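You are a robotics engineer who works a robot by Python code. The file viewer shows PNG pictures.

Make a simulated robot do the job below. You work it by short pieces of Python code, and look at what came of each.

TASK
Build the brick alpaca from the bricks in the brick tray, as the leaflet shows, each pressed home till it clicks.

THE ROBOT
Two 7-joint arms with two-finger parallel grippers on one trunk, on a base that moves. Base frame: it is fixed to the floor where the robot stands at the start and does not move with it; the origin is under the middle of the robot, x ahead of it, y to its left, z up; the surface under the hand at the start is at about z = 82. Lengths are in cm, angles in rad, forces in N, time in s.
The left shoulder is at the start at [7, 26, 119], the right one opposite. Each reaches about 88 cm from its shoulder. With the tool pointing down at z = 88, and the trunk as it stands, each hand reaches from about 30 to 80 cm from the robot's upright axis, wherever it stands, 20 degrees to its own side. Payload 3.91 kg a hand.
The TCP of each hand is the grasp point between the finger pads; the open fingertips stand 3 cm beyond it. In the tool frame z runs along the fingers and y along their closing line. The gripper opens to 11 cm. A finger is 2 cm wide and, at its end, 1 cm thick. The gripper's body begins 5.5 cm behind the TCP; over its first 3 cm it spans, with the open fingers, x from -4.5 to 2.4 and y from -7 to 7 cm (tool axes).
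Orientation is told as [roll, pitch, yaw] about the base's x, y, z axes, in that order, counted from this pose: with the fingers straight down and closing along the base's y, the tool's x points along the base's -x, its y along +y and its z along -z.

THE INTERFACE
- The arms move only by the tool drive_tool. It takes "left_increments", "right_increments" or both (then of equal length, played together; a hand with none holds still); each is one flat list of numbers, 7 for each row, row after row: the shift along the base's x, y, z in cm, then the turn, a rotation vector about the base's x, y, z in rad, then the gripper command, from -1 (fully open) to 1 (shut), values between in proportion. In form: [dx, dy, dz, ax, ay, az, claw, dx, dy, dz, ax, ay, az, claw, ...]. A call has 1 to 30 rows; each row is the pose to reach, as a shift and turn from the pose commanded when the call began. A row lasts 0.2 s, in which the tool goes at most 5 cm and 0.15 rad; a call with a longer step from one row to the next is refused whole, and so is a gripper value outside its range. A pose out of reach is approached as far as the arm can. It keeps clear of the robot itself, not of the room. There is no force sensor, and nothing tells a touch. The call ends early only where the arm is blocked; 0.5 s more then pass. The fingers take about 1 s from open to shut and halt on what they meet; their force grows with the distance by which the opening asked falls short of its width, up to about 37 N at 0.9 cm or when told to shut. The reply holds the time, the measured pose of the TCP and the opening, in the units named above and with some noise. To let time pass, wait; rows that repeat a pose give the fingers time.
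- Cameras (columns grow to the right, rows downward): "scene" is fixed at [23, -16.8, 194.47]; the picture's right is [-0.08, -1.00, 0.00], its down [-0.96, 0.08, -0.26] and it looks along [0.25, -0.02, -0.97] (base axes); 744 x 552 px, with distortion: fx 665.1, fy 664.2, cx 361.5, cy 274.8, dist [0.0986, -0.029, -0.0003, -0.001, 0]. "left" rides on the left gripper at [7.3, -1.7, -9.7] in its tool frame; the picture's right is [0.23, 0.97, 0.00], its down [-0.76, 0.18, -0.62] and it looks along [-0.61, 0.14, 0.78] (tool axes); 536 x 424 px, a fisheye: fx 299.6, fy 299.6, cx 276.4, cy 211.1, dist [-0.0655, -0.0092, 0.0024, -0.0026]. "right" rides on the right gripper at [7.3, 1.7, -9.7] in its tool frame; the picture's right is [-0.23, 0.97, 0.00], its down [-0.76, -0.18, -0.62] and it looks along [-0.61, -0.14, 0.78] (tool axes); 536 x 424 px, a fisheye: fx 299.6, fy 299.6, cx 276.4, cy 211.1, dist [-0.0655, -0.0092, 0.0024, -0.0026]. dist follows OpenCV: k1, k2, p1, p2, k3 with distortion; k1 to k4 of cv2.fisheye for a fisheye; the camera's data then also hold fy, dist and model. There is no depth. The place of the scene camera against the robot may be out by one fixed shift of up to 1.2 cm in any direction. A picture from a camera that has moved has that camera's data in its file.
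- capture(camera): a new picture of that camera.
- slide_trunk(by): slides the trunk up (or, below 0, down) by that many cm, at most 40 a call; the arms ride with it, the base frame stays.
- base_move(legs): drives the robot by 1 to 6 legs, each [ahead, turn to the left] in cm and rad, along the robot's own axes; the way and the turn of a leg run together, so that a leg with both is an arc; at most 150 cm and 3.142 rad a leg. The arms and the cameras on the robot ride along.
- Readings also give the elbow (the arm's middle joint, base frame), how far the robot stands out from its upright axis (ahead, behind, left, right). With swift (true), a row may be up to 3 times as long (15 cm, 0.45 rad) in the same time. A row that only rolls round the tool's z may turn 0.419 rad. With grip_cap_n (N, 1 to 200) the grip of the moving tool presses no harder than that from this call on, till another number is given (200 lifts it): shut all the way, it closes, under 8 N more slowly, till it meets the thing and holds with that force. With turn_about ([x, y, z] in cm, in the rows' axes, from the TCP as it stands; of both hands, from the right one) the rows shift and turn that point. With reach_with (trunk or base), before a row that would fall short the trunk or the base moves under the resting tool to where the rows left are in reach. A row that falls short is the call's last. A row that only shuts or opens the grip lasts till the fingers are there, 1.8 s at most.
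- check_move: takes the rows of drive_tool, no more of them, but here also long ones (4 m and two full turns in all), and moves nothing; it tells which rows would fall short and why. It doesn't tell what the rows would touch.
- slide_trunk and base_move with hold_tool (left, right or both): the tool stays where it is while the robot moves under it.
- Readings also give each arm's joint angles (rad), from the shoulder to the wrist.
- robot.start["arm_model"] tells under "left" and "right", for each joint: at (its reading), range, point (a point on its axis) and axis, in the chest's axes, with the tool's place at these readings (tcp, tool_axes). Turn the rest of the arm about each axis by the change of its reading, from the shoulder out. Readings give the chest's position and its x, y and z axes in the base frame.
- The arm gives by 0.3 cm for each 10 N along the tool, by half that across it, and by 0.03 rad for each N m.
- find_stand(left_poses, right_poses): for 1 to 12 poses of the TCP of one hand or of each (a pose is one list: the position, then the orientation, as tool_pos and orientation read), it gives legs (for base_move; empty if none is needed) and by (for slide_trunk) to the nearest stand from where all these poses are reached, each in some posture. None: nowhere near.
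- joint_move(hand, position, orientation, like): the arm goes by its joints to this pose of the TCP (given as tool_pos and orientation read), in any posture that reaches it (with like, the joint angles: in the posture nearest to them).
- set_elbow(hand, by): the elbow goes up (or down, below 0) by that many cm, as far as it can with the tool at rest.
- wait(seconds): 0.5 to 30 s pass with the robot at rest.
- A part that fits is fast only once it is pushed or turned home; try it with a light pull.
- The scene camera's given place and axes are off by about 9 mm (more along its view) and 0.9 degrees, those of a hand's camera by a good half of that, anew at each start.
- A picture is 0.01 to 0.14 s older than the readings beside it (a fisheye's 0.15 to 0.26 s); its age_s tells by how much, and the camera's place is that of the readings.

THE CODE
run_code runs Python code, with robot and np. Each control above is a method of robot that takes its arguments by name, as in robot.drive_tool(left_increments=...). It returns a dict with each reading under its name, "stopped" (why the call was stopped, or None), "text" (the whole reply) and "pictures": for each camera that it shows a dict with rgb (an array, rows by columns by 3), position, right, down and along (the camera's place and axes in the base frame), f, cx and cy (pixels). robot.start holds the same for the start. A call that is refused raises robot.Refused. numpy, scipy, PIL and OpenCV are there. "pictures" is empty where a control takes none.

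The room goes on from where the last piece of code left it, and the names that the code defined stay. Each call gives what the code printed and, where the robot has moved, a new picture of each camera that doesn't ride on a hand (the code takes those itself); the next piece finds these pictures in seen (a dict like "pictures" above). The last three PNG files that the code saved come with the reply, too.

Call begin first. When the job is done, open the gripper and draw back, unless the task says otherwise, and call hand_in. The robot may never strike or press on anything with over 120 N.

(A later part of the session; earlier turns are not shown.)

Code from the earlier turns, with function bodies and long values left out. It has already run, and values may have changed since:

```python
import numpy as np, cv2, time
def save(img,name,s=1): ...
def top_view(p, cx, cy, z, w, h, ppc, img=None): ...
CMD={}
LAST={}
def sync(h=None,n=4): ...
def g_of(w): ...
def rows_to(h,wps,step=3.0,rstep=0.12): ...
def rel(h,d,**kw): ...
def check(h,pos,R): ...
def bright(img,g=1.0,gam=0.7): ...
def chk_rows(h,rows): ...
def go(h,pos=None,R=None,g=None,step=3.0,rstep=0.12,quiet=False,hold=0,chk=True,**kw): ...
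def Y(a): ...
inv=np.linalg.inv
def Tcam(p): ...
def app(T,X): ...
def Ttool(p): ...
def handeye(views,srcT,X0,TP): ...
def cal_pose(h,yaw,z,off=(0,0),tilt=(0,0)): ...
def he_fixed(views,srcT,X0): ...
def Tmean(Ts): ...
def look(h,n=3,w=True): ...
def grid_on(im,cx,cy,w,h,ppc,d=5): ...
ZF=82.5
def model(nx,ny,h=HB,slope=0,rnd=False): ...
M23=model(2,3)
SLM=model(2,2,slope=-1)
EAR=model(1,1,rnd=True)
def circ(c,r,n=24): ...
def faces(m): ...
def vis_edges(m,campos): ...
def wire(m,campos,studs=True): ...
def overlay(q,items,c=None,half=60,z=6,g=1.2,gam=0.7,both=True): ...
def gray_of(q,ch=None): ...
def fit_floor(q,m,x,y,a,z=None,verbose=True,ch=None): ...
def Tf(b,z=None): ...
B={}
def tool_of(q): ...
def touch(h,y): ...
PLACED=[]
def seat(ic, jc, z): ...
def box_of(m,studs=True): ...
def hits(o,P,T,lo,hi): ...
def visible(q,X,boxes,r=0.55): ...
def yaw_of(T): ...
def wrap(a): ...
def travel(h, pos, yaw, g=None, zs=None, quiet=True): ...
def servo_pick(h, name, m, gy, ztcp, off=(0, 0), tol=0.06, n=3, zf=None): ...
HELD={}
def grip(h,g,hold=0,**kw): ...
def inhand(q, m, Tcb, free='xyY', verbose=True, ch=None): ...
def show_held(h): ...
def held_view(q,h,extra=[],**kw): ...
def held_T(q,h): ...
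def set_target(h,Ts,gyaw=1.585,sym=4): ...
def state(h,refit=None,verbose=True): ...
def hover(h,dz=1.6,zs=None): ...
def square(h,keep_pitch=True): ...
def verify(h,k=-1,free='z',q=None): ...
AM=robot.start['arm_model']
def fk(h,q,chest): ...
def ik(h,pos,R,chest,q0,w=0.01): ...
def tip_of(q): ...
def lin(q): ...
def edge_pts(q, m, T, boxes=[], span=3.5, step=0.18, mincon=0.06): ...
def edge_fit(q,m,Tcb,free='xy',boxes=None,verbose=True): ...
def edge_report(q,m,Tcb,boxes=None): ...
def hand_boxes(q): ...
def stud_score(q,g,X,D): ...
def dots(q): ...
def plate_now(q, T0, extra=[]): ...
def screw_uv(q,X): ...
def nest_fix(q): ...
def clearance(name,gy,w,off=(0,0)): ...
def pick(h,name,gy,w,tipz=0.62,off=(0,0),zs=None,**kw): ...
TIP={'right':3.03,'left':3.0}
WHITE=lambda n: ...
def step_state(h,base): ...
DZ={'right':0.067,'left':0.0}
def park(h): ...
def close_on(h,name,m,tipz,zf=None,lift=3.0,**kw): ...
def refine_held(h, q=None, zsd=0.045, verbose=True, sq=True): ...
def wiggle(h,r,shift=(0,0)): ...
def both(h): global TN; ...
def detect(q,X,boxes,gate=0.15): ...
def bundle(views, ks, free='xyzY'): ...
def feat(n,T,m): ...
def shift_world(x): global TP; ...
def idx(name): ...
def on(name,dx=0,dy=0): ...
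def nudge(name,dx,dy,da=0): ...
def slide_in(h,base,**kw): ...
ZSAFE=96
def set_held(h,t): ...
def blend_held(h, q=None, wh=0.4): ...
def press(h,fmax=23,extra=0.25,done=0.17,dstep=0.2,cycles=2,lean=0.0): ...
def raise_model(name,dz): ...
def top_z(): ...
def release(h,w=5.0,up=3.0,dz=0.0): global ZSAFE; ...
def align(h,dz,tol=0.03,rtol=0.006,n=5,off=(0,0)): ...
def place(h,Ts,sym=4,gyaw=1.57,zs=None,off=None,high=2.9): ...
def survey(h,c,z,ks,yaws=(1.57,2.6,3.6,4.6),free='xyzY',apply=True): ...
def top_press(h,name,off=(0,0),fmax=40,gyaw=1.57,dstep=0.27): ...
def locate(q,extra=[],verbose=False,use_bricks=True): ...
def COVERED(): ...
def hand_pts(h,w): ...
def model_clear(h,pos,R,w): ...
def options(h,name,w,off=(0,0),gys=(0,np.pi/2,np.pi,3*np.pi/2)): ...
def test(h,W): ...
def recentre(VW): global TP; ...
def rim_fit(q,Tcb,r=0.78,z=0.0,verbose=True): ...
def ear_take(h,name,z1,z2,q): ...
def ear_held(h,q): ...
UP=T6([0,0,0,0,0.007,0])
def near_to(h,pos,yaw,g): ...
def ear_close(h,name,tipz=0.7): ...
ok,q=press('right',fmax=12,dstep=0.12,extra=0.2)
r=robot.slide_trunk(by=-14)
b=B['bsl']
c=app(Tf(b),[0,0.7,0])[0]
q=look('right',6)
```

View /workdir/h5.py

```text
   480	FZ={}
   481	def feat(n,T,m): return app(T,m['st']+[0,0,FZ.get(n,0.03 if WHITE(n) else 0.0)])
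   482	def shift_world(x):
   483	    global TP
   484	    D=TP@T6(np.array([x[0],x[1],0,0,0,x[2]]))@inv(TP); TP=D@TP
   485	    PLACED[:]=[(n,D@T,m) for n,T,m in PLACED]
   486	def idx(name): return [p[0] for p in PLACED].index(name)
   487	def on(name,dx=0,dy=0):
   488	    n,T,m=PLACED[idx(name)]; a=np.round((yaw_of(T)-yaw_of(TP))/(np.pi/2))*np.pi/2
   489	    return T@Tz(0,0,0,-a)@Tz(dx*PITCH,dy*PITCH,m['h'],0)
   490	def nudge(name,dx,dy,da=0):
   491	    k=idx(name); n,T,m=PLACED[k]; PLACED[k]=(n,T@Tz(dx,dy,0,da),m)
   492	def slide_in(h,base,**kw): raise RuntimeError('unused')
   493	def locate(q,extra=[],verbose=False,use_bricks=True):
   494	    q0=q; X=[app(TP,PST)]; isb=[np.zeros(60,bool)]
   495	    if use_bricks:
   496	        X+=[feat(n,T,m) for n,T,m in PLACED]
   497	    X=np.vstack(X); g=gray_of(q); Xt=HE[q['hand']]['Xt']; Tt0=tool_of(q0)
   498	    def boxes(q): return [(T,)+box_of(m) for n,T,m in PLACED]+hand_boxes(q)+[(Tcam(q)@Tcb,)+box_of(m) for Tcb,m in extra]
   499	    V=X[visible(q,X,boxes(q),0.5)]
   500	    if len(V)<4: print('only',len(V),'studs in view'); q=dict(q0); q['n']=0; return q
   501	    d=np.arange(-0.36,0.361,0.06); D=np.array([[i,j,k] for i in d for j in d for k in (-0.12,0,0.12)])
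   502	    sc=stud_score(q,g,V,D); q=withT(q0,T_of(np.eye(3),-D[sc.argmax()])@Tcam(q0)); x0=x6(inv(Tt0)@tool_of(q))
   503	    for k in range(3):
   504	        A=[];uv=[]
   505	        for P in X[visible(q,X,boxes(q),0.46)]:
   506	            Xc,con=hole_centre(q,g,P,it=4)
   507	            if Xc is None or con<0.2 or np.linalg.norm(Xc-P)>(0.16,0.1,0.08)[k]: continue
   508	            A.append(P); uv.append(proj(q,Xc)[0])
   509	        A=np.array(A); uv=np.array(uv)
   510	        if len(A)<4: print('only',len(A),'studs seen'); q=dict(q0); q['n']=0; return q
   511	        wt=np.ones(len(A))
   512	        for j in range(3):
   513	            f=lambda x:np.r_[((proj(withT(q,Tt0@T6(x)@Xt),A)-uv)*wt[:,None]).ravel()/0.25,x[:3]/0.15,x[3:5]/0.004,x[5]/0.012]
   514	            x0=least_squares(f,x0).x; q=withT(q0,Tt0@T6(x0)@Xt); r=np.linalg.norm(proj(q,A)-uv,axis=1); wt=1/np.sqrt(1+(r/0.4)**2)
   515	    q['n']=len(A); q['res']=(proj(q,A)-uv).std(); q['A']=A; q['shift']=x0
   516	    if verbose: print('studs',len(A),'res %.2f'%q['res'],'shift',x0.round(3))
   517	    return q
   518	
   519	def set_held(h,t):
   520	    Xt=HE[h]['Xt']; T=Xt@HELD[h]['Tcb']; T[:3,3]=t; HELD[h]['Tcb']=inv(Xt)@T; show_held(h)
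   521	def blend_held(h,q=None,wh=0.4):
   522	    # mean of the outline's and the stud holes' estimates
   523	    H=HELD[h]; Xt=HE[h]['Xt']; q=refine_held(h,q,verbose=False); te=(Xt@H['Tcb'])[:3,3]; m=H['m']; zh=te[2]
   524	    if len(m['st'])>2: zh=(Xt@inhand(q,m,H['Tcb'],'xyz',verbose=False))[2,3]+(0.05 if WHITE(H['name']) else 0)
   525	    z=te[2]+np.clip(zh-te[2],-0.15,0.15)*(0.5 if len(m['st'])>4 else 0.25); z=0.75*z+0.25*H['z0']
   526	    u=te-[0,0,m['h']*0.3]-Xt[:3,3]; t=te+u/u[2]*(z-te[2]); T=Xt@H['Tcb']; T[:3,3]=t
   527	    th=(Xt@inhand(q,m,inv(Xt)@T,'xy',verbose=False))[:3,3]; w=wh*(0.4 if WHITE(H['name']) else 1)
   528	    out=t*(1-w)+th*w; out[1]=0.4*out[1]+0.6*TY[h]
   529	    print('edges',te.round(3),'holes z %.3f'%zh,'pick z %.3f'%H['z0'],'| at z: edges',t.round(3),'holes',th.round(3)); set_held(h,out); return q
   530	def press(h,fmax=23,extra=0.25,done=0.17,dstep=0.2,cycles=2,lean=0.0):
   531	    q,e,er=state(h,verbose=False); base=tool_of(q)[2,3]-CMD[h][0][2]; H=HELD[h]; H['base']=base; F=0; ok=False; z1=0
   532	    for cyc in range(cycles):
   533	        for k in range(8):
   534	            if F>2.5 or e[2]<0.2: break
   535	            d=-0.45*e[:2]*(np.abs(e[:2])>0.02); rel(h,[d[0],d[1],-0.11],quiet=True); q,e,er,F=step_state(h,base)
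   536	        z1=max(z1,e[2])
   537	        for k in range(12):
   538	            if e[2]<done and (z1-e[2]>0.18 or e[2]<0.08): ok=True; break
   539	            if F>fmax: break
   540	            rel(h,[0,0,-dstep],quiet=True); q,e,er,F=step_state(h,base)
   541	        if ok: break
   542	        print('  not seated; easing off'); rel(h,[-0.5*e[0],-0.5*e[1],(F+0.5)*0.03],quiet=True,hold=2); q,e,er,F=step_state(h,base)
   543	    if not ok: return False,q
   544	    z0=e[2]; rel(h,[0,0,-extra],quiet=True); q,e,er,F=step_state(h,base)
   545	    Ttrue=inv(Tcam(q))@H['T']; LOG.append(dict(h=h,name=H['name'],Tcb=H['Tcb'].copy(),true=Ttrue,q=q,q0=H.get('q')))
   546	    print('  seated pose in tool axes',(HE[h]['Xt']@Ttrue)[:3,3].round(3))
   547	    rel(h,[0,0,max(0,F*0.03-0.08)],quiet=True)
   548	    return bool(abs(e[2]-z0)<0.06),q
   549	
   550	def raise_model(name,dz):
   551	    k=idx(name); n,T,m=PLACED[k]; PLACED[k]=(n,T@Tz(0,0,dz,0),m)
   552	def top_z(): return max(T[2,3]+m['h']+0.46 for n,T,m in PLACED)
   553	def release(h,w=5.0,up=3.0,dz=0.0):
   554	    global ZSAFE
   555	    H=HELD[h]; grip(h,g_of(w),hold=1); PLACED.append((H['name'],H['Ts']@Tz(0,0,dz,0),H['m'])); del HELD[h]
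   556	    rel(h,[0,0,up],quiet=True,step=1.0); ZSAFE=max(ZSAFE,top_z()+5.5)
   557	def align(h,dz,tol=0.03,rtol=0.006,n=5,off=(0,0)):
   558	    for k in range(n):
   559	        q,e,er=state(h); d=np.array([off[0],off[1],dz])-e
   560	        if q['n']<4: raise RuntimeError('plate not found')
   561	        if np.abs(d[:2]).max()<tol and abs(d[2])<0.09 and np.abs(er).max()<rtol: break
   562	        if k==n-1: break
   563	        gr=np.where(np.abs(er)>0.012,0.8,0.45)*(np.abs(er)>0.0048); dR=Rot.from_rotvec(-er*gr).as_matrix(); arm=tool_of(q)[:3,3]-held_T(q,h)[:3,3]
   564	        d=np.sign(d)*np.where(np.abs(d)>0.12,np.abs(d)-0.05,np.abs(d)*0.55)*(np.abs(d)>0.015)
   565	        go(h,CMD[h][0]+d+dR@arm-arm,dR@CMD[h][1],quiet=True,step=0.8)
   566	    return q,e,er
   567	def place(h,Ts,sym=4,gyaw=1.57,zs=None,off=None,high=2.9):
   568	    set_target(h,Ts,gyaw,sym); H=HELD[h]
   569	    if off is None:
   570	        hover(h,1.4,zs); align(h,0.95,tol=0.08,n=2)
   571	    else:
   572	        travel(h,H['Tt'][:3,3]+[off[0],off[1],high],H['gy'],zs=zs); align(h,high,tol=0.07,n=4,off=off)
   573	        rel(h,[0,0,0.8-high],quiet=True,step=0.5); q,e,er=state(h)
   574	        if e[2]>1.1: raise RuntimeError('caught on the neighbour')
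   575	    q,e,er=align(h,0.68,tol=0.035,n=7)
   576	    return q
   577	
   578	def press(h,fmax=23,extra=0.25,done=0.17,dstep=0.2,cycles=2,lean=0.0):
   579	    q,e,er=state(h,verbose=False); base=tool_of(q)[2,3]-CMD[h][0][2]; H=HELD[h]; H['base']=base; F=0; ok=False; z1=0
   580	    for cyc in range(cycles):
   581	        for k in range(8):
   582	            if F>2.5 or e[2]<0.2: break
   583	            d=-0.45*e[:2]*(np.abs(e[:2])>0.02); rel(h,[d[0],d[1],-0.11],quiet=True); q,e,er,F=step_state(h,base)
   584	        z1=max(z1,e[2])
   585	        for k in range(12):
   586	            if e[2]<done and (z1-e[2]>0.18 or e[2]<0.08): ok=True; break
   587	            if F>fmax: break
   588	            rel(h,[0,0,-dstep],quiet=True); q,e,er,F=step_state(h,base)
   589	        if ok: break
   590	        print('  not seated; easing off'); rel(h,[-0.5*e[0],-0.5*e[1],(F+0.5)*0.03],quiet=True,hold=2); q,e,er,F=step_state(h,base)
   591	    if not ok: return False,q
   592	    for k in range(3):
   593	        z0=e[2]; rel(h,[0,0,-extra],quiet=True); q,e,er,F=step_state(h,base)
   594	        if z0-e[2]<0.03: break
   595	    Ttrue=inv(Tcam(q))@H['T']; LOG.append(dict(h=h,name=H['name'],Tcb=H['Tcb'].copy(),true=Ttrue,q=q,q0=H.get('q')))
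   596	    print('  seated pose in tool axes',(HE[h]['Xt']@Ttrue)[:3,3].round(3))
   597	    rel(h,[0,0,max(0,F*0.03-0.08)],quiet=True)
   598	    return bool(abs(e[2]-z0)<0.06),q
   599	
   600	
   601	def top_press(h,name,off=(0,0),fmax=40,gyaw=1.57,dstep=0.27):
   602	    n,T,m=PLACED[idx(name)]; c=app(T,[off[0],off[1],m['h']+0.45])[0]; z0=c[2]+TIP[h]+0.01
   603	    go(h,[c[0],c[1],max(CMD[h][0][2],z0+1.5)],Y(gyaw),quiet=True); grip(h,1.0); go(h,[c[0],c[1],z0+0.5],step=0.8,quiet=True)
   604	    for k in range(2):
   605	        q=locate(look(h)); t=tool_of(q); tip=app(t,[0,0,TIP[h]])[0]; e=tip-c
   606	        if np.abs(e[:2]).max()>0.12: rel(h,[-e[0]*0.8,-e[1]*0.8,0],quiet=True)
   607	    base=t[2,3]-CMD[h][0][2]; rel(h,[0,0,-(t[2,3]-z0)-0.1],quiet=True,step=0.3)
   608	    for k in range(12):
   609	        q=locate(look(h)); t=tool_of(q); F=(t[2,3]-CMD[h][0][2]-base)/0.03; print('  tip over the seated studs %.3f'%(t[2,3]-z0),(app(t,[0,0,TIP[h]])[0]-c)[:2].round(2),'F~%.0f'%F,'n',q['n'])
   610	        if F>fmax-4: break
   611	        rel(h,[0,0,-dstep],quiet=True)
   612	    rel(h,[0,0,F*0.03],quiet=True,step=0.5); rel(h,[0,0,2.5],quiet=True,step=1)
   613	
   614	def faces(m):
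   615	    a=m['nx']*.8-GAP; b=m['ny']*.8-GAP; h=m['h']
   616	    if m['slope']:
   617	        s=m['slope']; prof=[(-s*b,0),(s*b,0),(s*b,0.62),(0,h),(-s*b,h)]
   618	    else: prof=[(-b,0),(b,0),(b,h),(-b,h)]
   619	    F=[[(-a,y,z) for y,z in prof],[(a,y,z) for y,z in prof]]
   620	    for k in range(len(prof)):
   621	        (y0,z0),(y1,z1)=prof[k],prof[(k+1)%len(prof)]; F.append([(-a,y0,z0),(a,y0,z0),(a,y1,z1),(-a,y1,z1)])
   622	    out=[]; c=np.array([0,0,h*0.3])
   623	    for f in F:
   624	        f=np.array(f,float); n=np.cross(f[1]-f[0],f[2]-f[1]); n/=np.linalg.norm(n)
   625	        if n@(f[0]-c)<0: n=-n
   626	        out.append((f,n))
   627	    return out
   628	
   629	EDG=[]
   630	def locate(q,extra=[],verbose=False,use_bricks=True):
   631	    q0=q; X=np.vstack([app(TP,PST)]+[feat(n,T,m) for n,T,m in PLACED]); g=gray_of(q); Xt=HE[q['hand']]['Xt']; Tt0=tool_of(q0); lin(q0)
   632	    def boxes(q,skip=None): return [(T,)+box_of(m,n not in COVERED()) for n,T,m in PLACED if n!=skip]+hand_boxes(q)+[(Tcam(q)@Tcb,)+box_of(m) for Tcb,m in extra]
   633	    bx=[(T,)+box_of(m) for n,T,m in PLACED]
   634	    V=X[visible(q,X,boxes(q),0.5)]
   635	    if len(V)<4: print('only',len(V),'studs in view'); q=dict(q0); q['n']=0; return q
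   636	    d=np.arange(-0.36,0.361,0.06); D=np.array([[i,j,k] for i in d for j in d for k in (-0.12,0,0.12)])
   637	    sc=stud_score(q,g,V,D); q=withT(q0,T_of(np.eye(3),-D[sc.argmax()])@Tcam(q0)); x0=x6(inv(Tt0)@tool_of(q)); EP=np.zeros((0,3)); Eu=np.zeros((0,2)); En=Eu; Ew=np.zeros(0)
   638	    for k in range(4 if EDG else 3):
   639	        A=[];uv=[]
   640	        for P in X[visible(q,X,boxes(q),0.46)]:
   641	            Xc,con=hole_centre(q,g,P,it=4)
   642	            if Xc is None or con<0.2 or np.linalg.norm(Xc-P)>(0.16,0.12,0.1,0.1)[k]: continue
   643	            A.append(P); uv.append(proj(q,Xc)[0])
   644	        A=np.array(A); uv=np.array(uv)
   645	        if len(A)<4: print('only',len(A),'studs seen'); q=dict(q0); q['n']=0; return q
   646	        if k>0 and EDG:
   647	            L=[]
   648	            for name in EDG:
   649	                n_,T,m=PLACED[idx(name)]; E=edge_pts(q,m,T,[(Tb,lo+0.04,hi-0.04) for Tb,lo,hi in boxes(q,name)],span=3.0); cnt=np.bincount([e[3] for e in E]) if E else []
   650	                L+=[(app(T,e[0])[0],e[1],e[2],e[5]/np.sqrt(cnt[e[3]])/0.15) for e in E if cnt[e[3]]>=4 and e[0][2]>0.05 and abs(e[4])<2]
   651	            if L: EP,Eu,En,Ew=[np.array(z) for z in zip(*L)]
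   652	        wt=np.ones(len(A)); we=np.ones(len(Ew))
   653	        for j in range(3):
   654	            def f(x):
   655	                c=withT(q,Tt0@T6(x)@Xt); r=[((proj(c,A)-uv)*wt[:,None]).ravel()/0.25,x[:3]/0.15,x[3:5]/0.003,[x[5]/0.012]]
   656	                if len(Ew): r.append(((proj(c,EP)-Eu)*En).sum(1)*Ew*we)
   657	                return np.concatenate(r)
   658	            x0=least_squares(f,x0).x; q=withT(q0,Tt0@T6(x0)@Xt); r=np.linalg.norm(proj(q,A)-uv,axis=1); wt=1/np.sqrt(1+(r/0.5)**2)
   659	            if len(Ew): we=1/np.sqrt(1+(((proj(q,EP)-Eu)*En).sum(1)/0.7)**2)
   660	    q['n']=len(A); q['res']=(proj(q,A)-uv).std(); q['A']=np.vstack([A,EP]); q['shift']=x0; q['ne']=len(Ew)
   661	    if len(Ew): q['eres']=((proj(q,EP)-Eu)*En).sum(1).std()
   662	    if verbose: print('studs',len(A),'res %.2f'%q['res'],'edge pts',len(Ew),round(q.get('eres',0),2),'shift',x0.round(3))
   663	    return q
   664	def COVERED(): return ('br1','br2','w6','w7','long','w4')+tuple(n for n in ('w1','ora','w2','w3') if n!=PLACED[-1][0])
   665	
   666	def hand_pts(h,w):
   667	    P=[]
   668	    def box(lo,hi):
   669	        g=[np.linspace(a,b,max(2,int((b-a)/0.7)+2)) for a,b in zip(lo,hi)]; P.append(np.array(np.meshgrid(*g)).reshape(3,-1).T)
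   670	    box([-4.5,-7.2,-8.5],[2.4,7.2,-5.5]); box([-5.5,-7.5,-20],[5,7.5,-8.5]); c=HE[h]['Xt'][:3,3]; box(c-[2.2,2.2,4],c+[2.2,2.2,1.5])
   671	    for s in (-1,1):
   672	        a,b=sorted([s*w/2,s*(w/2+1.6)]); box([-1.1,a,-5.5],[1.1,b,3.05])
   673	    return np.vstack(P)
   674	def model_clear(h,pos,R,w):
   675	    P=app(T_of(R,pos),hand_pts(h,w)); out=[]
   676	    for n,T,m in PLACED:
   677	        lo,hi=box_of(m); hi=hi+[0,0,0.1]; L=app(inv(T),P); out.append((round(float(np.linalg.norm(np.maximum(np.maximum(lo-L,L-hi),0),axis=1).min()),2),n))
   678	    return min(out)
   679	def options(h,name,w,off=(0,0),gys=(0,np.pi/2,np.pi,3*np.pi/2)):
   680	    b=B[name]; c=app(Tf(b),[off[0],off[1],0])[0]
   681	    for gy in gys: print(name,'yaw %.2f'%(b[2]+gy),clearance(name,gy,w,off),'model',model_clear(h,[c[0],c[1],86.1],Y(b[2]+gy),w))
   682	
   683	def rim_fit(q,Tcb,r=0.78,z=0.0,verbose=True):
   684	    L=lin(q); T=Tcam(q)@Tcb; s=np.arange(-3.5,3.51,0.25); t0=T.copy()
   685	    for it in range(3):
   686	        cp=app(inv(T),q['position'])[0]; a0=np.arctan2(cp[1],cp[0]); A=a0+np.linspace(-1.15,1.15,24); P=np.c_[r*np.cos(A),r*np.sin(A),z+0*A]
   687	        uv=proj(q,app(T,P)); d=proj(q,app(T,P+0.05*np.c_[-np.sin(A),np.cos(A),0*A]))-uv; d/=np.linalg.norm(d,axis=1)[:,None]; n=np.c_[-d[:,1],d[:,0]]; O=[]
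   688	        ok=np.ones(len(P),bool)
   689	        for Tb,lo,hi in hand_boxes(q):
   690	            for o in ([0,0,0],[.12,0,0],[-.12,0,0],[0,.12,0],[0,-.12,0]): ok&=~hits(q['position'],app(T,P)+o,Tb,lo,hi)
   691	        for k in np.where(ok)[0]:
   692	            pr=np.stack([samp(L[...,c],uv[k]+np.outer(s,n[k])) for c in range(3)],1); a,b=pr[:3].mean(0),pr[-3:].mean(0); df=b-a; f=(pr-a)@df/(df@df)
   693	            if f.min()<-0.2 or f.max()>1.2: continue
   694	            O.append((P[k],uv[k]+n[k]*(s[-1]-np.trapezoid(f,s)),n[k]))
   695	        P,uv,n=[np.array(v) for v in zip(*O)]
   696	        o=least_squares(lambda v:((proj(q,app(T@Tz(v[0],v[1],0,0),P))-uv)*n).sum(1),[0,0],loss='soft_l1',f_scale=0.3); T=T@Tz(o.x[0],o.x[1],0,0)
   697	    if verbose: print('rim: n',len(P),'res %.2f'%o.fun.std(),'change',(inv(t0)@T)[:2,3].round(3))
   698	    return inv(Tcam(q))@T
   699	def ear_held(h,q):
   700	    H=HELD[h]; Xt=HE[h]['Xt']; square(h)
   701	    a=(Xt@rim_fit(q,H['Tcb']))[:3,3]; b=(Xt@inhand(q,EAR,H['Tcb'],'xy'))[:3,3]; print('rim',a.round(3),'hole',b.round(3))
   702	    t=0.65*a+0.35*b; t[1]=0.4*t[1]+0.6*TY[h]; set_held(h,t); H['q']=q
   703	
   704	def wire(m,campos,studs=True):
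   705	    L=[]
   706	    if m['rnd']: L+=[circ([0,0,m['h']],0.78),circ([0,0,0],0.78)]
   707	    else: L+=[np.linspace(a,b,8) for a,b,s in vis_edges(m,campos)]
   708	    if studs: L+=[circ(s,0.48) for s in m['st']]
   709	    return L
   710	
   711	def rim_fit(q,Tcb,r=0.78,z=0.0,far=False,verbose=True):
   712	    L=lin(q); T=Tcam(q)@Tcb; s=np.arange(-3.5,3.51,0.25); t0=T.copy()
   713	    for it in range(3):
   714	        cp=app(inv(T),q['position'])[0]; a0=np.arctan2(cp[1],cp[0]); A=a0+np.pi*far+np.linspace(-1.15,1.15,24)*(0.45 if far else 1); P=np.c_[r*np.cos(A),r*np.sin(A),z+0*A]
   715	        uv=proj(q,app(T,P)); d=proj(q,app(T,P+0.05*np.c_[-np.sin(A),np.cos(A),0*A]))-uv; d/=np.linalg.norm(d,axis=1)[:,None]; n=np.c_[-d[:,1],d[:,0]]; O=[]
   716	        ok=np.ones(len(P),bool)
   717	        for Tb,lo,hi in hand_boxes(q):
   718	            for o in ([0,0,0],[.12,0,0],[-.12,0,0],[0,.12,0],[0,-.12,0]): ok&=~hits(q['position'],app(T,P)+o,Tb,lo,hi)
   719	        for k in np.where(ok)[0]:
   720	            pr=np.stack([samp(L[...,c],uv[k]+np.outer(s,n[k])) for c in range(3)],1); a,b=pr[:3].mean(0),pr[-3:].mean(0); df=b-a; f=(pr-a)@df/(df@df)
   721	            if f.min()<-0.2 or f.max()>1.2: continue
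   722	            O.append((P[k],uv[k]+n[k]*(s[-1]-np.trapezoid(f,s)),n[k]))
   723	        P,uv,n=[np.array(v) for v in zip(*O)]
   724	        o=least_squares(lambda v:((proj(q,app(T@Tz(v[0],v[1],0,0),P))-uv)*n).sum(1),[0,0],loss='soft_l1',f_scale=0.3) if not far else least_squares(lambda v:np.r_[((proj(q,app(T@Tz(v[0],v[1],0,0),P))-uv)*n).sum(1),20*v],[0,0]); T=T@Tz(o.x[0],o.x[1],0,0)
   725	    if verbose: print('rim: n',len(P),'res %.2f'%o.fun.std(),'change',(inv(t0)@T)[:2,3].round(3))
   726	    return inv(Tcam(q))@T
   727	
   728	def ear_take(h,name,z1,z2,q):
   729	    Xt=HE[h]['Xt']; Tt=tool_of(q); b=B[name]; zb=ZF+DZ[h]+(z2-z1)/2
   730	    HELD[h]=dict(name=name,m=EAR,Tcb=inv(Tcam(q))@Tf(b,zb)); H=HELD[h]; H['z0']=(Xt@H['Tcb'])[2,3]; square(h); t=(Xt@H['Tcb'])[:3,3]; set_held(h,[t[0],TY[h],t[2]])
   731	def ear_held(h,q):
   732	    H=HELD[h]; Xt=HE[h]['Xt']
   733	    a=(Xt@rim_fit(q,H['Tcb']))[:3,3]; b=(Xt@rim_fit(q,H['Tcb'],z=HB,far=True))[:3,3]; print('near rim',a.round(3),'far rim',b.round(3))
   734	    t=0.6*a+0.4*b; t[1]=0.25*a[1]+0.75*TY[h]; set_held(h,t); H['q']=q
   735	
[735 lines total]
```

```python
import os
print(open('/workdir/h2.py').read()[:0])
q=look('right'); save(bright(q['rgb'],1.2,0.7)[::-1,::-1],'a.png',2)
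p=robot.capture(camera='scene')['pictures']['scene']; save(p['rgb'],'s.png',1.5)
print(LAST['r']['text'])
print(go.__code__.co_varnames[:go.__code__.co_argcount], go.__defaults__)
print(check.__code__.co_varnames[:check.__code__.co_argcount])
```

```text
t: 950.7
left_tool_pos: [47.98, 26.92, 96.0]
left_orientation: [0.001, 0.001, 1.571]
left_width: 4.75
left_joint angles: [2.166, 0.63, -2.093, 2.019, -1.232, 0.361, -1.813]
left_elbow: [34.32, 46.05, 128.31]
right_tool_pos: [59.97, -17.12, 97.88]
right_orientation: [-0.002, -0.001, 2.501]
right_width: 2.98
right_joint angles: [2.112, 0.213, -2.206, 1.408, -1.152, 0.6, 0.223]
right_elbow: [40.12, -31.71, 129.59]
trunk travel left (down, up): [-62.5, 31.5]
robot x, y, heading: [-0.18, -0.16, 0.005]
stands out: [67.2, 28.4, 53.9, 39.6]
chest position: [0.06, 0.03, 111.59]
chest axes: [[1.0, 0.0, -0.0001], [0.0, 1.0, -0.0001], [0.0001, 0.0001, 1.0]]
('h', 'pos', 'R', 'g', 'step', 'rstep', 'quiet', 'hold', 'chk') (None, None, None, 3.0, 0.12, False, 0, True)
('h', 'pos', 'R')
at 951 s; pictures: scene, a.png, s.png
```

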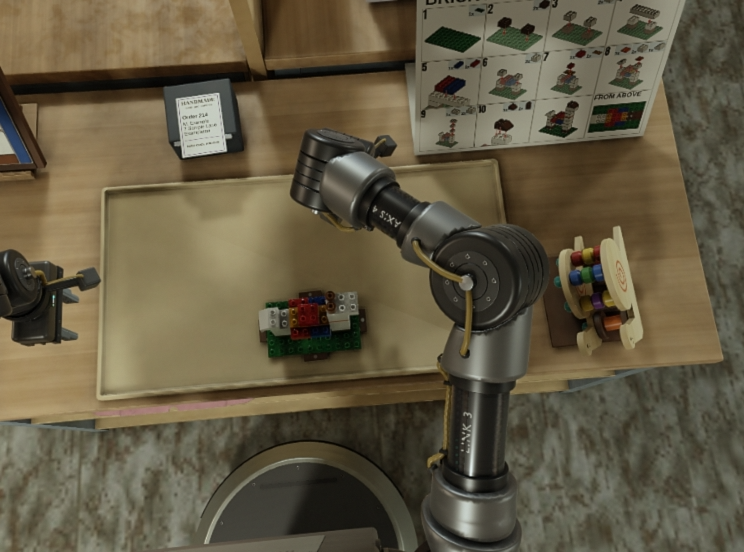

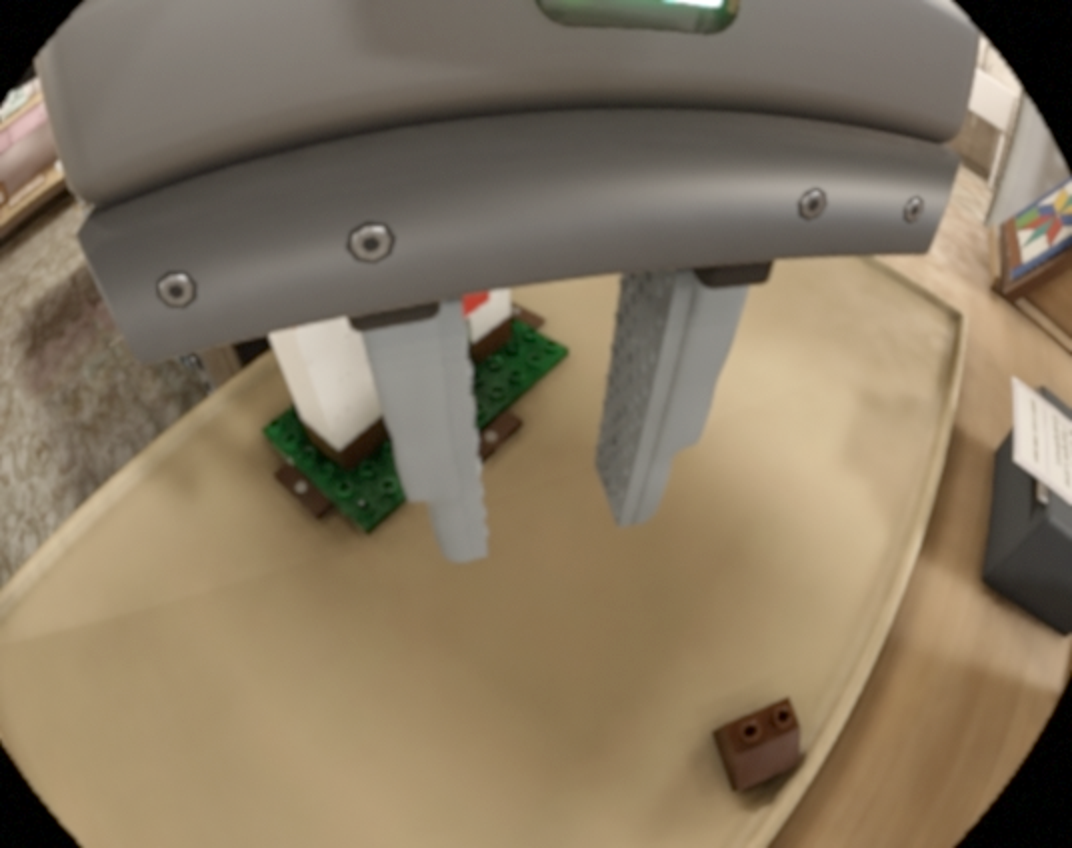

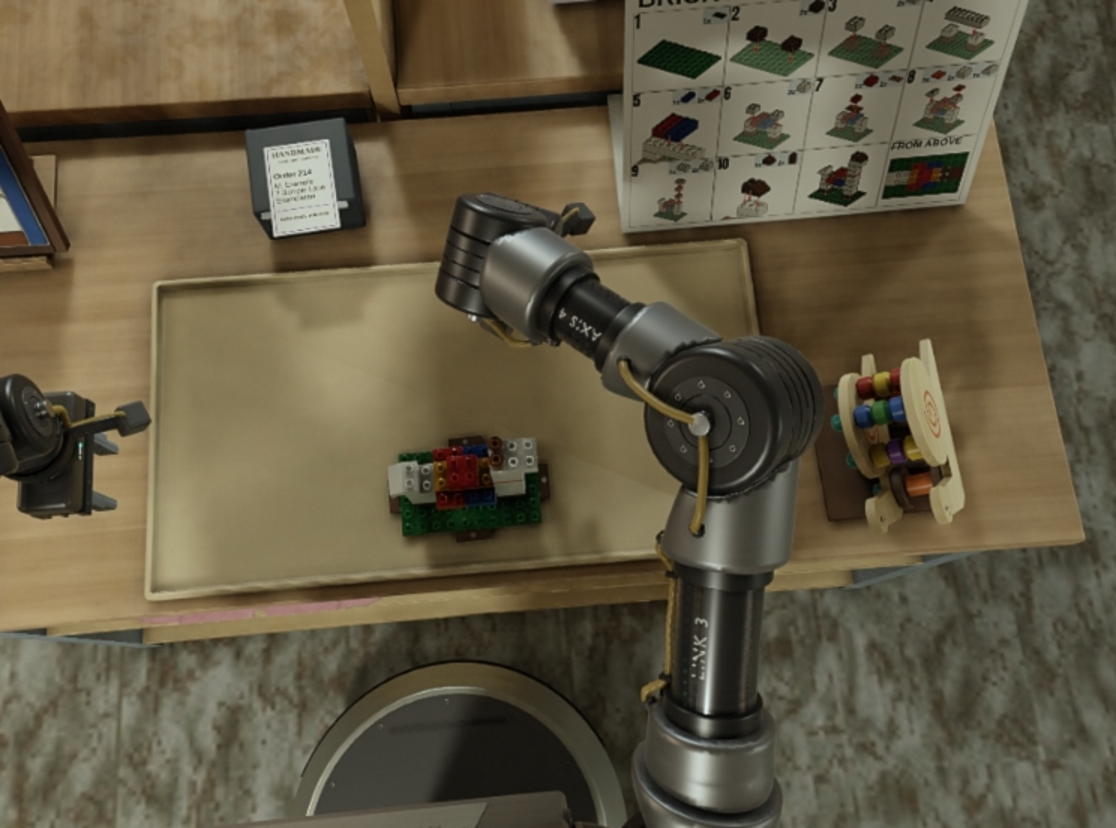

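```python
h='right'
b=B['bsl']; c=app(Tf(b),[0,0.7,0])[0]; print(c)
for W in ([([64,-16,89.5],Y(2.5),g_of(4.4)),([c[0],c[1],89.0],Y(2.5),g_of(4.4)),([c[0],c[1],86.9],Y(2.5),g_of(4.4))],
          [([c[0],c[1],89.0],Y(2.5),g_of(4.4)),([c[0],c[1],86.9],Y(2.5),g_of(4.4))]):
    rows=rows_to(h,W,2.0,0.12); print(len(rows),chk_rows(h,rows))
print(clearance('bsl',np.pi/2,4.4,(0,0.7)))
print(model_clear(h,[64,-16,89.5],Y(2.5),4.4))
# finger corner points
R=Y(2.5)
for s in (-1,1):
    print([ (c+R@[u,s*v,0])[:2].round(2) for u in (-1,1) for v in (2.2,3.2)])
print(app(Tf(b),[[1.6,1.6,0],[1.6,-1.6,0],[-1.6,-1.6,0],[-1.6,1.6,0]]).round(2))
print(AM['right']['range'])
```

```text
[ 69.84630714 -14.58834749  82.5       ]
11 every row is in reach
9 every row is in reach
[(-0.32, 'rim'), (15.67, 'plate')]
(8.24, 'w23')
[array([ 70.36, -12.23]), array([ 70.96, -11.43]), array([ 71.96, -13.42]), array([ 72.56, -12.62])]
[array([ 67.73, -15.75]), array([ 67.13, -16.55]), array([ 69.33, -16.95]), array([ 68.73, -17.75])]
[[ 70.08 -12.77  82.5 ]
 [ 72.65 -14.69  82.5 ]
 [ 70.73 -17.25  82.5 ]
 [ 68.17 -15.33  82.5 ]]
[[-1.15192, 2.96706], [-0.40143, 2.56563], [-2.56563, 2.56563], [0.03491, 2.51327], [-1.46608, 1.46608], [-2.00713, 2.00713], [-3.00197, 3.00197]]
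at 951 s; pictures: scene
```

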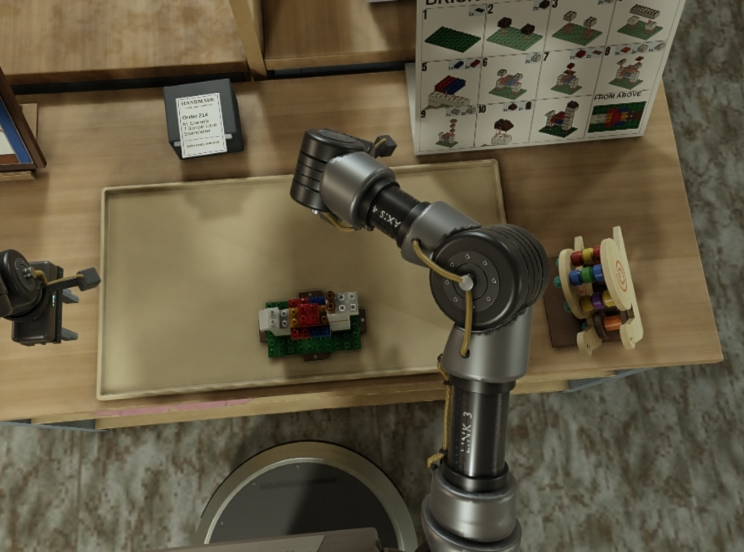

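```python
go(h,[64,-16,90.5],Y(2.5),g=g_of(4.4),quiet=True,step=2)
go(h,[c[0]-0.3,c[1],89.0],quiet=True,step=1.5)
print(LAST['r']['right_tool_pos'],LAST['r']['right_joint angles'],LAST['r']['chest position'],LAST['r']['stopped'])
q=look(h,6); b=fit_floor(q,SLM,*B['bsl'],z=ZF+DZ[h])
save(overlay(q,[(Tf(b,ZF+DZ[h]),SLM)],half=90,z=4,g=1.4),'a.png')
```

```text
[69.54, -14.46, 88.83] [1.796, -0.113, -2.477, 0.635, -1.114, 0.867, -0.079] [-0.04, -0.04, 111.26] None
fit x 70.52 y -15.06 yaw 0.945 score 0.79 n 2/2 res 0.003 scale 0.994
at 954 s; pictures: scene, a.png
```

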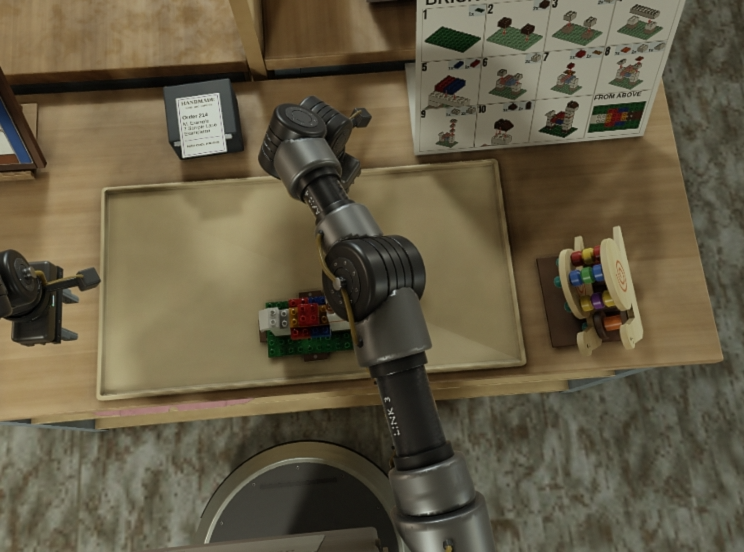

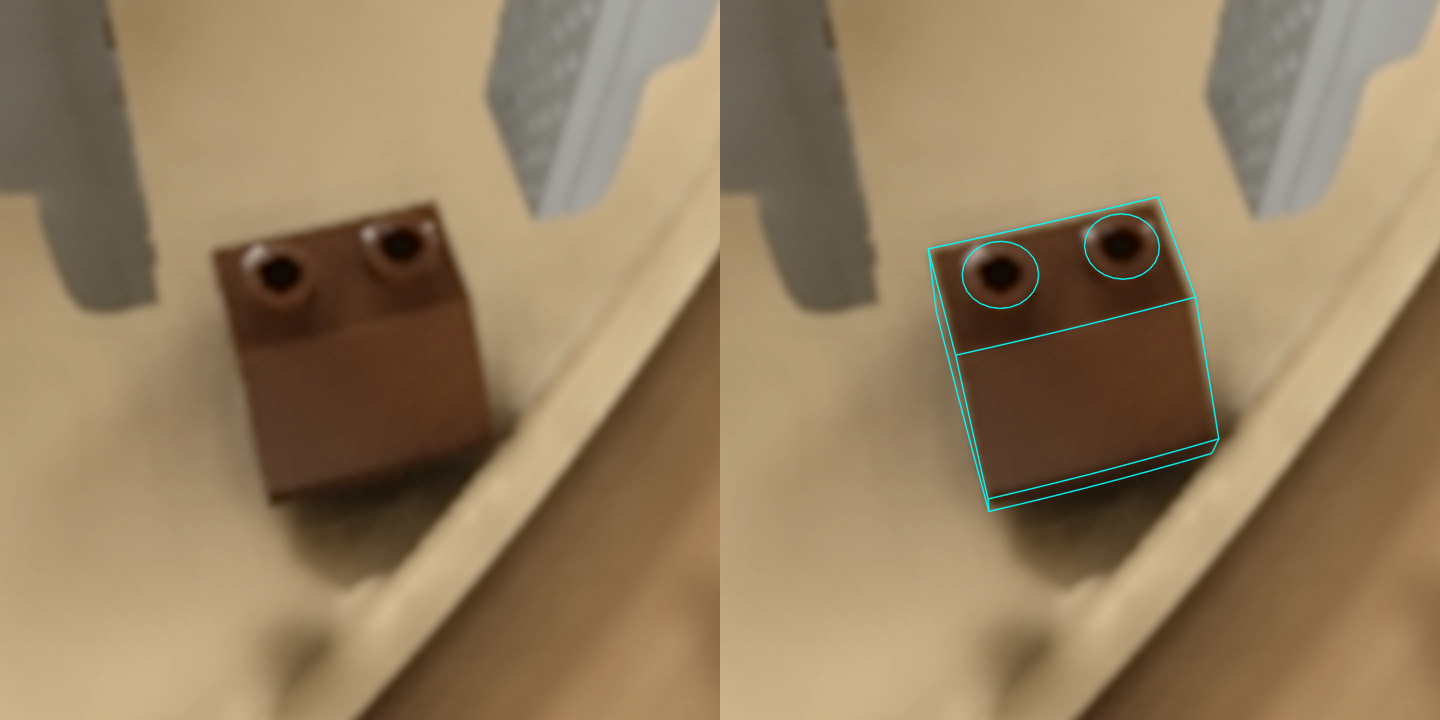

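```python
B['bsl']=b; print(LAST['r']['right_elbow'])
ims=[]
for zz in (ZF+0.07,ZF+1.25):
    ppc=60; im=bright(top_view(q,71.0,-14.5,zz,11,9,ppc),1.3,0.7); im=grid_on(im,71.0,-14.5,11,9,ppc,1)
    def px(P): return np.c_[(-14.5+5.5-P[:,1])*ppc,(71+4.5-P[:,0])*ppc].astype(np.int32)
    cv2.polylines(im,[px(app(Tf(b),[[1.58,1.58,0],[1.58,-1.58,0],[-1.58,-1.58,0],[-1.58,1.58,0]]))],True,(0,255,255),1)
    cc=app(Tf(b),[0,0.7,0])[0]; R=Y(b[2]+np.pi/2)
    for s in (-1,1): cv2.polylines(im,[px(np.array([cc+R@[u,s*v,0] for u,v in ((-1,2.05),(1,2.05),(1,3.05),(-1,3.05))]))],True,(255,0,255),1)
    ims.append(im)
save(np.hstack(ims),'a.png')
```

```text
[44.02, -19.9, 117.23]
at 954 s; pictures: a.png
```

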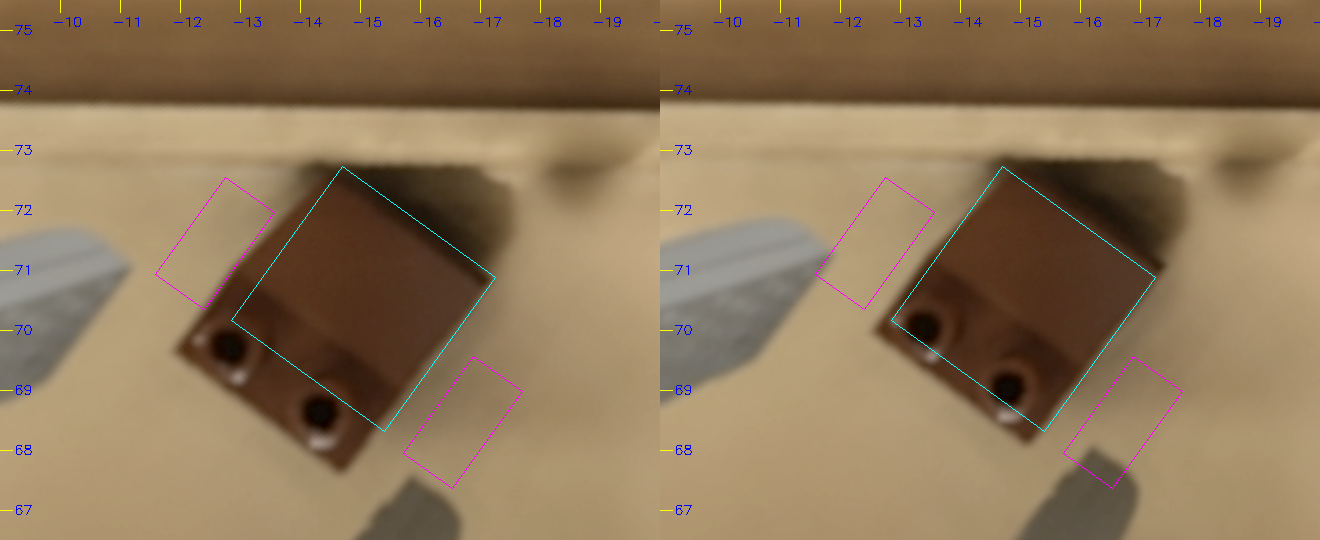

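```python
q=servo_pick(h,'bsl',SLM,np.pi/2,88.6,(0,0.8),tol=0.1,zf=ZF+DZ[h])
print(LAST['r']['right_tool_pos'],LAST['r']['right_joint angles'],LAST['r']['chest position'],LAST['r']['stopped'])
print(check(h,CMD[h][0]+[0,0,-1.8],CMD[h][1]))
save(overlay(q,[(Tf(B['bsl'],ZF+DZ[h]),SLM)],half=90,z=4,g=1.4),'a.png')
```

```text
fit x 70.49 y -15.08 yaw 0.947 score 0.79 n 2/2 res 0.004 scale 0.993
  err [ 0.31 -0.19 -0.26] [-0.002  0.     0.017]
fit x 70.37 y -15.06 yaw 0.951 score 0.78 n 2/2 res 0.008 scale 1.014
  err [-0.02  0.09 -0.17] [ 0.004 -0.002 -0.001]
fit x 70.53 y -15.12 yaw 0.930 score 0.76 n 2/2 res 0.011 scale 1.019
  err [-0.01 -0.01  0.09] [ 0.005 -0.002 -0.021]
[69.93, -14.6, 88.57] [1.784, -0.127, -2.52, 0.607, -1.087, 0.901, -0.089] [-0.06, -0.08, 111.26] None
every row is in reach
at 957 s; pictures: scene, a.png
```

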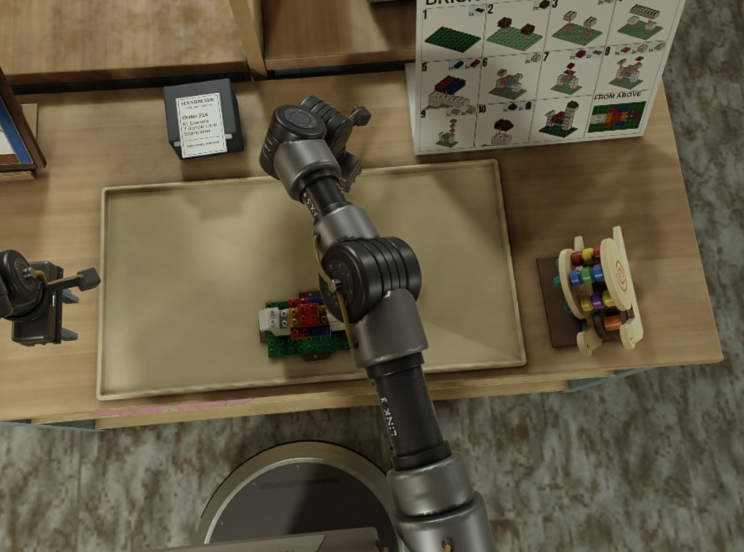

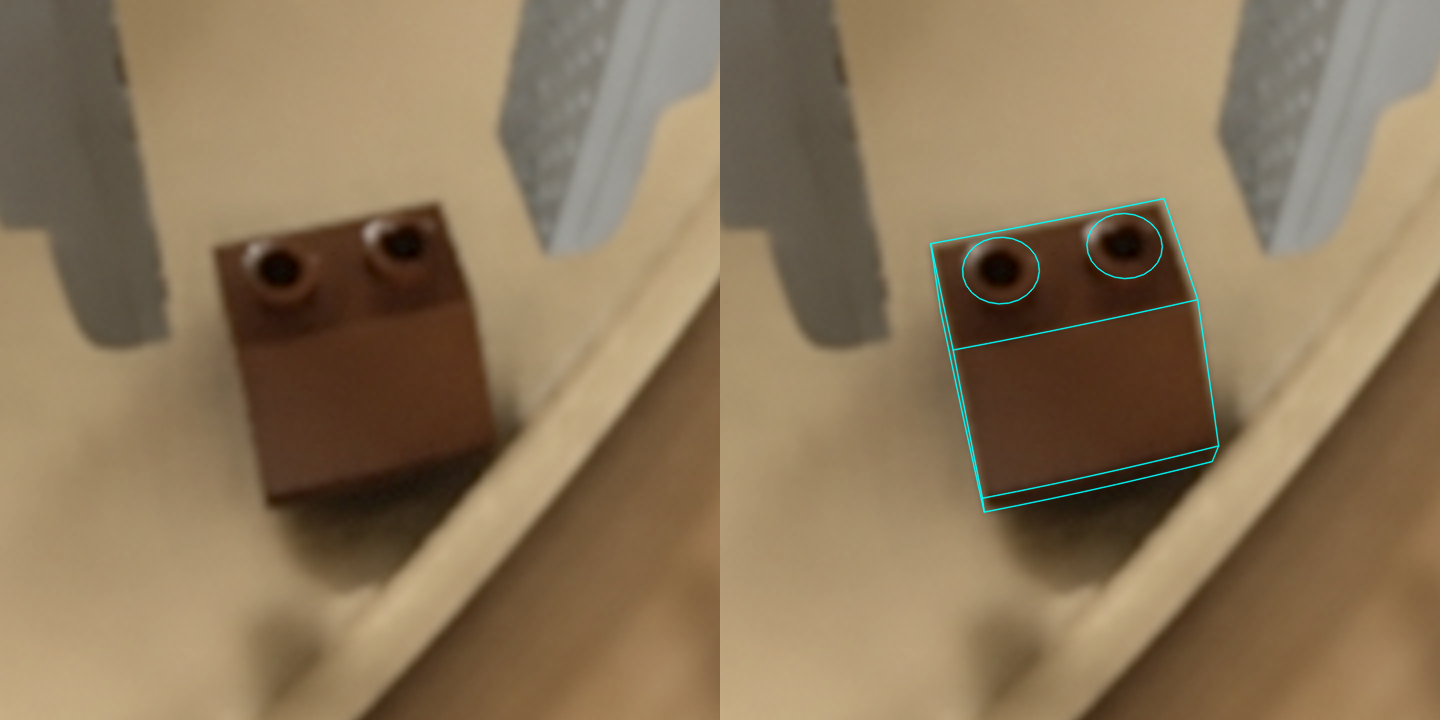

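```python
z=ZF+DZ[h]+1.3+TIP[h]-0.03
q=look(h); go(h,CMD[h][0]+[0,0,z-tool_of(q)[2,3]],step=0.6,quiet=True)
q=look(h); z1=tool_of(q)[2,3]; print('TCP z',z1,z,LAST['r']['stopped']); b=fit_floor(q,SLM,*B['bsl'],z=ZF+DZ[h]); B['bsl']=b
print(app(inv(Tf(b)),tool_of(q)[:3,3]))
grip(h,1.0); q=look(h); print('width',q['w'])
b=fit_floor(q,SLM,*B['bsl'],z=ZF+DZ[h]); HELD[h]=dict(name='bsl',m=SLM,Tcb=inv(Tcam(q))@Tf(b,ZF+DZ[h])); show_held(h)
im0=held_view(q,h,half=90,z=3,g=1.5)
rel(h,[-0.4,0,0.5],quiet=True,step=0.5); rel(h,[-1.5,0,1.2],quiet=True,step=0.8)
q=look(h); save(np.vstack([im0,held_view(q,h,half=90,z=3,g=1.5)]),'a.png'); print(q['w'])
```

```text
TCP z 86.99261438757112 86.86699999999999 None
fit x 70.52 y -15.02 yaw 0.946 score 0.82 n 2/2 res 0.008 scale 1.013
[[-0.0462266   0.68976278  4.49261439]]
width 3.05
fit x 70.37 y -15.08 yaw 0.957 score 0.80 n 2/2 res 0.002 scale 1.003
held bsl in tool axes [0.711 0.009 4.381] angles [-0.0037  0.0017 -1.5656]
3.05
at 963 s; pictures: scene, a.png
```

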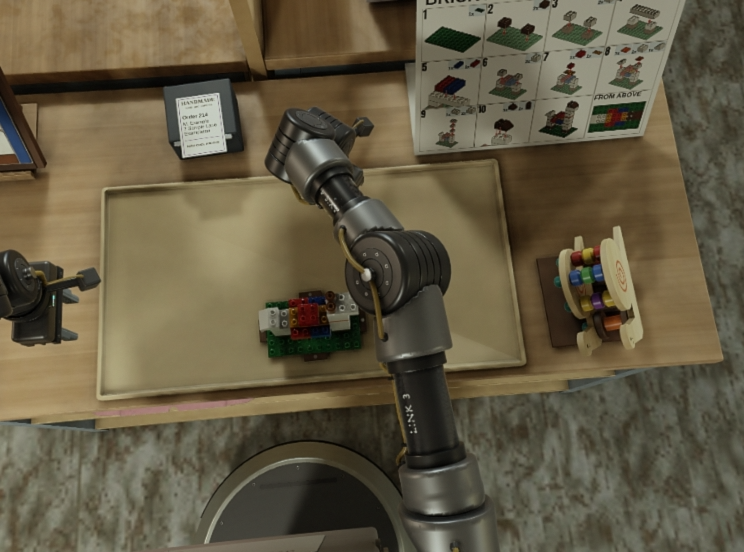

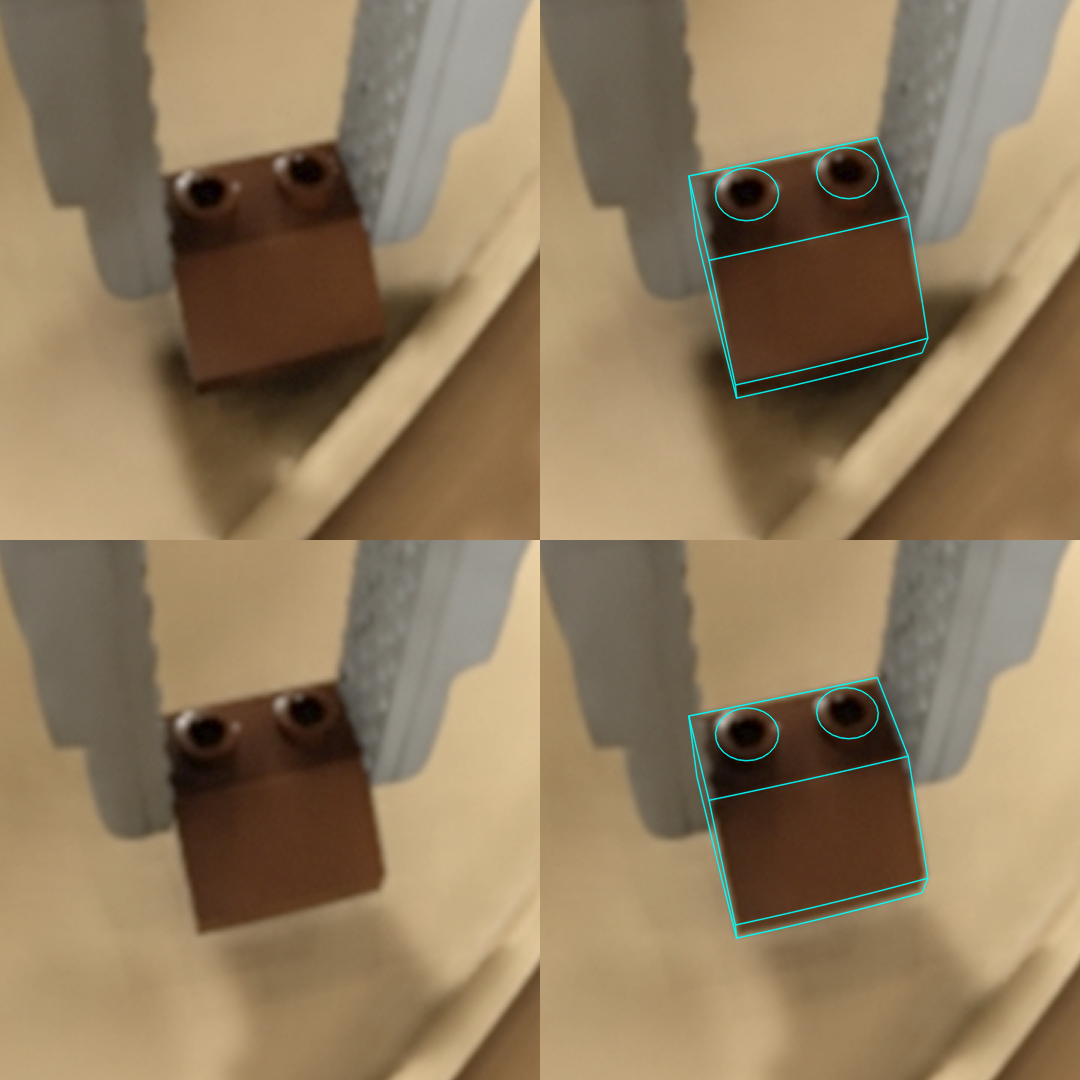

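```python
print(model_clear(h,[59,-26,86.1],Y(2.0),5.0))
go(h,[64,-20,89.0],quiet=True,step=1.5)
go(h,[59,-26,89.0],Y(2.0),quiet=True,step=1.5)
r=robot.slide_trunk(by=13.5); sync(); print(r['chest position'],r['right_tool_pos'],r['left_tool_pos'],r['stopped'])
print(check(h,[59,-26,86.0],Y(2.0)))
q=look(h); save(held_view(q,h,half=90,z=3,g=1.5),'a.png'); print(q['w'])
```

```text
(7.01, 'w23')
[0.11, 0.04, 124.94] [59.09, -25.91, 102.41] [47.91, 26.96, 109.46] None
every row is in reach
3.05
at 969 s; pictures: scene, a.png
```

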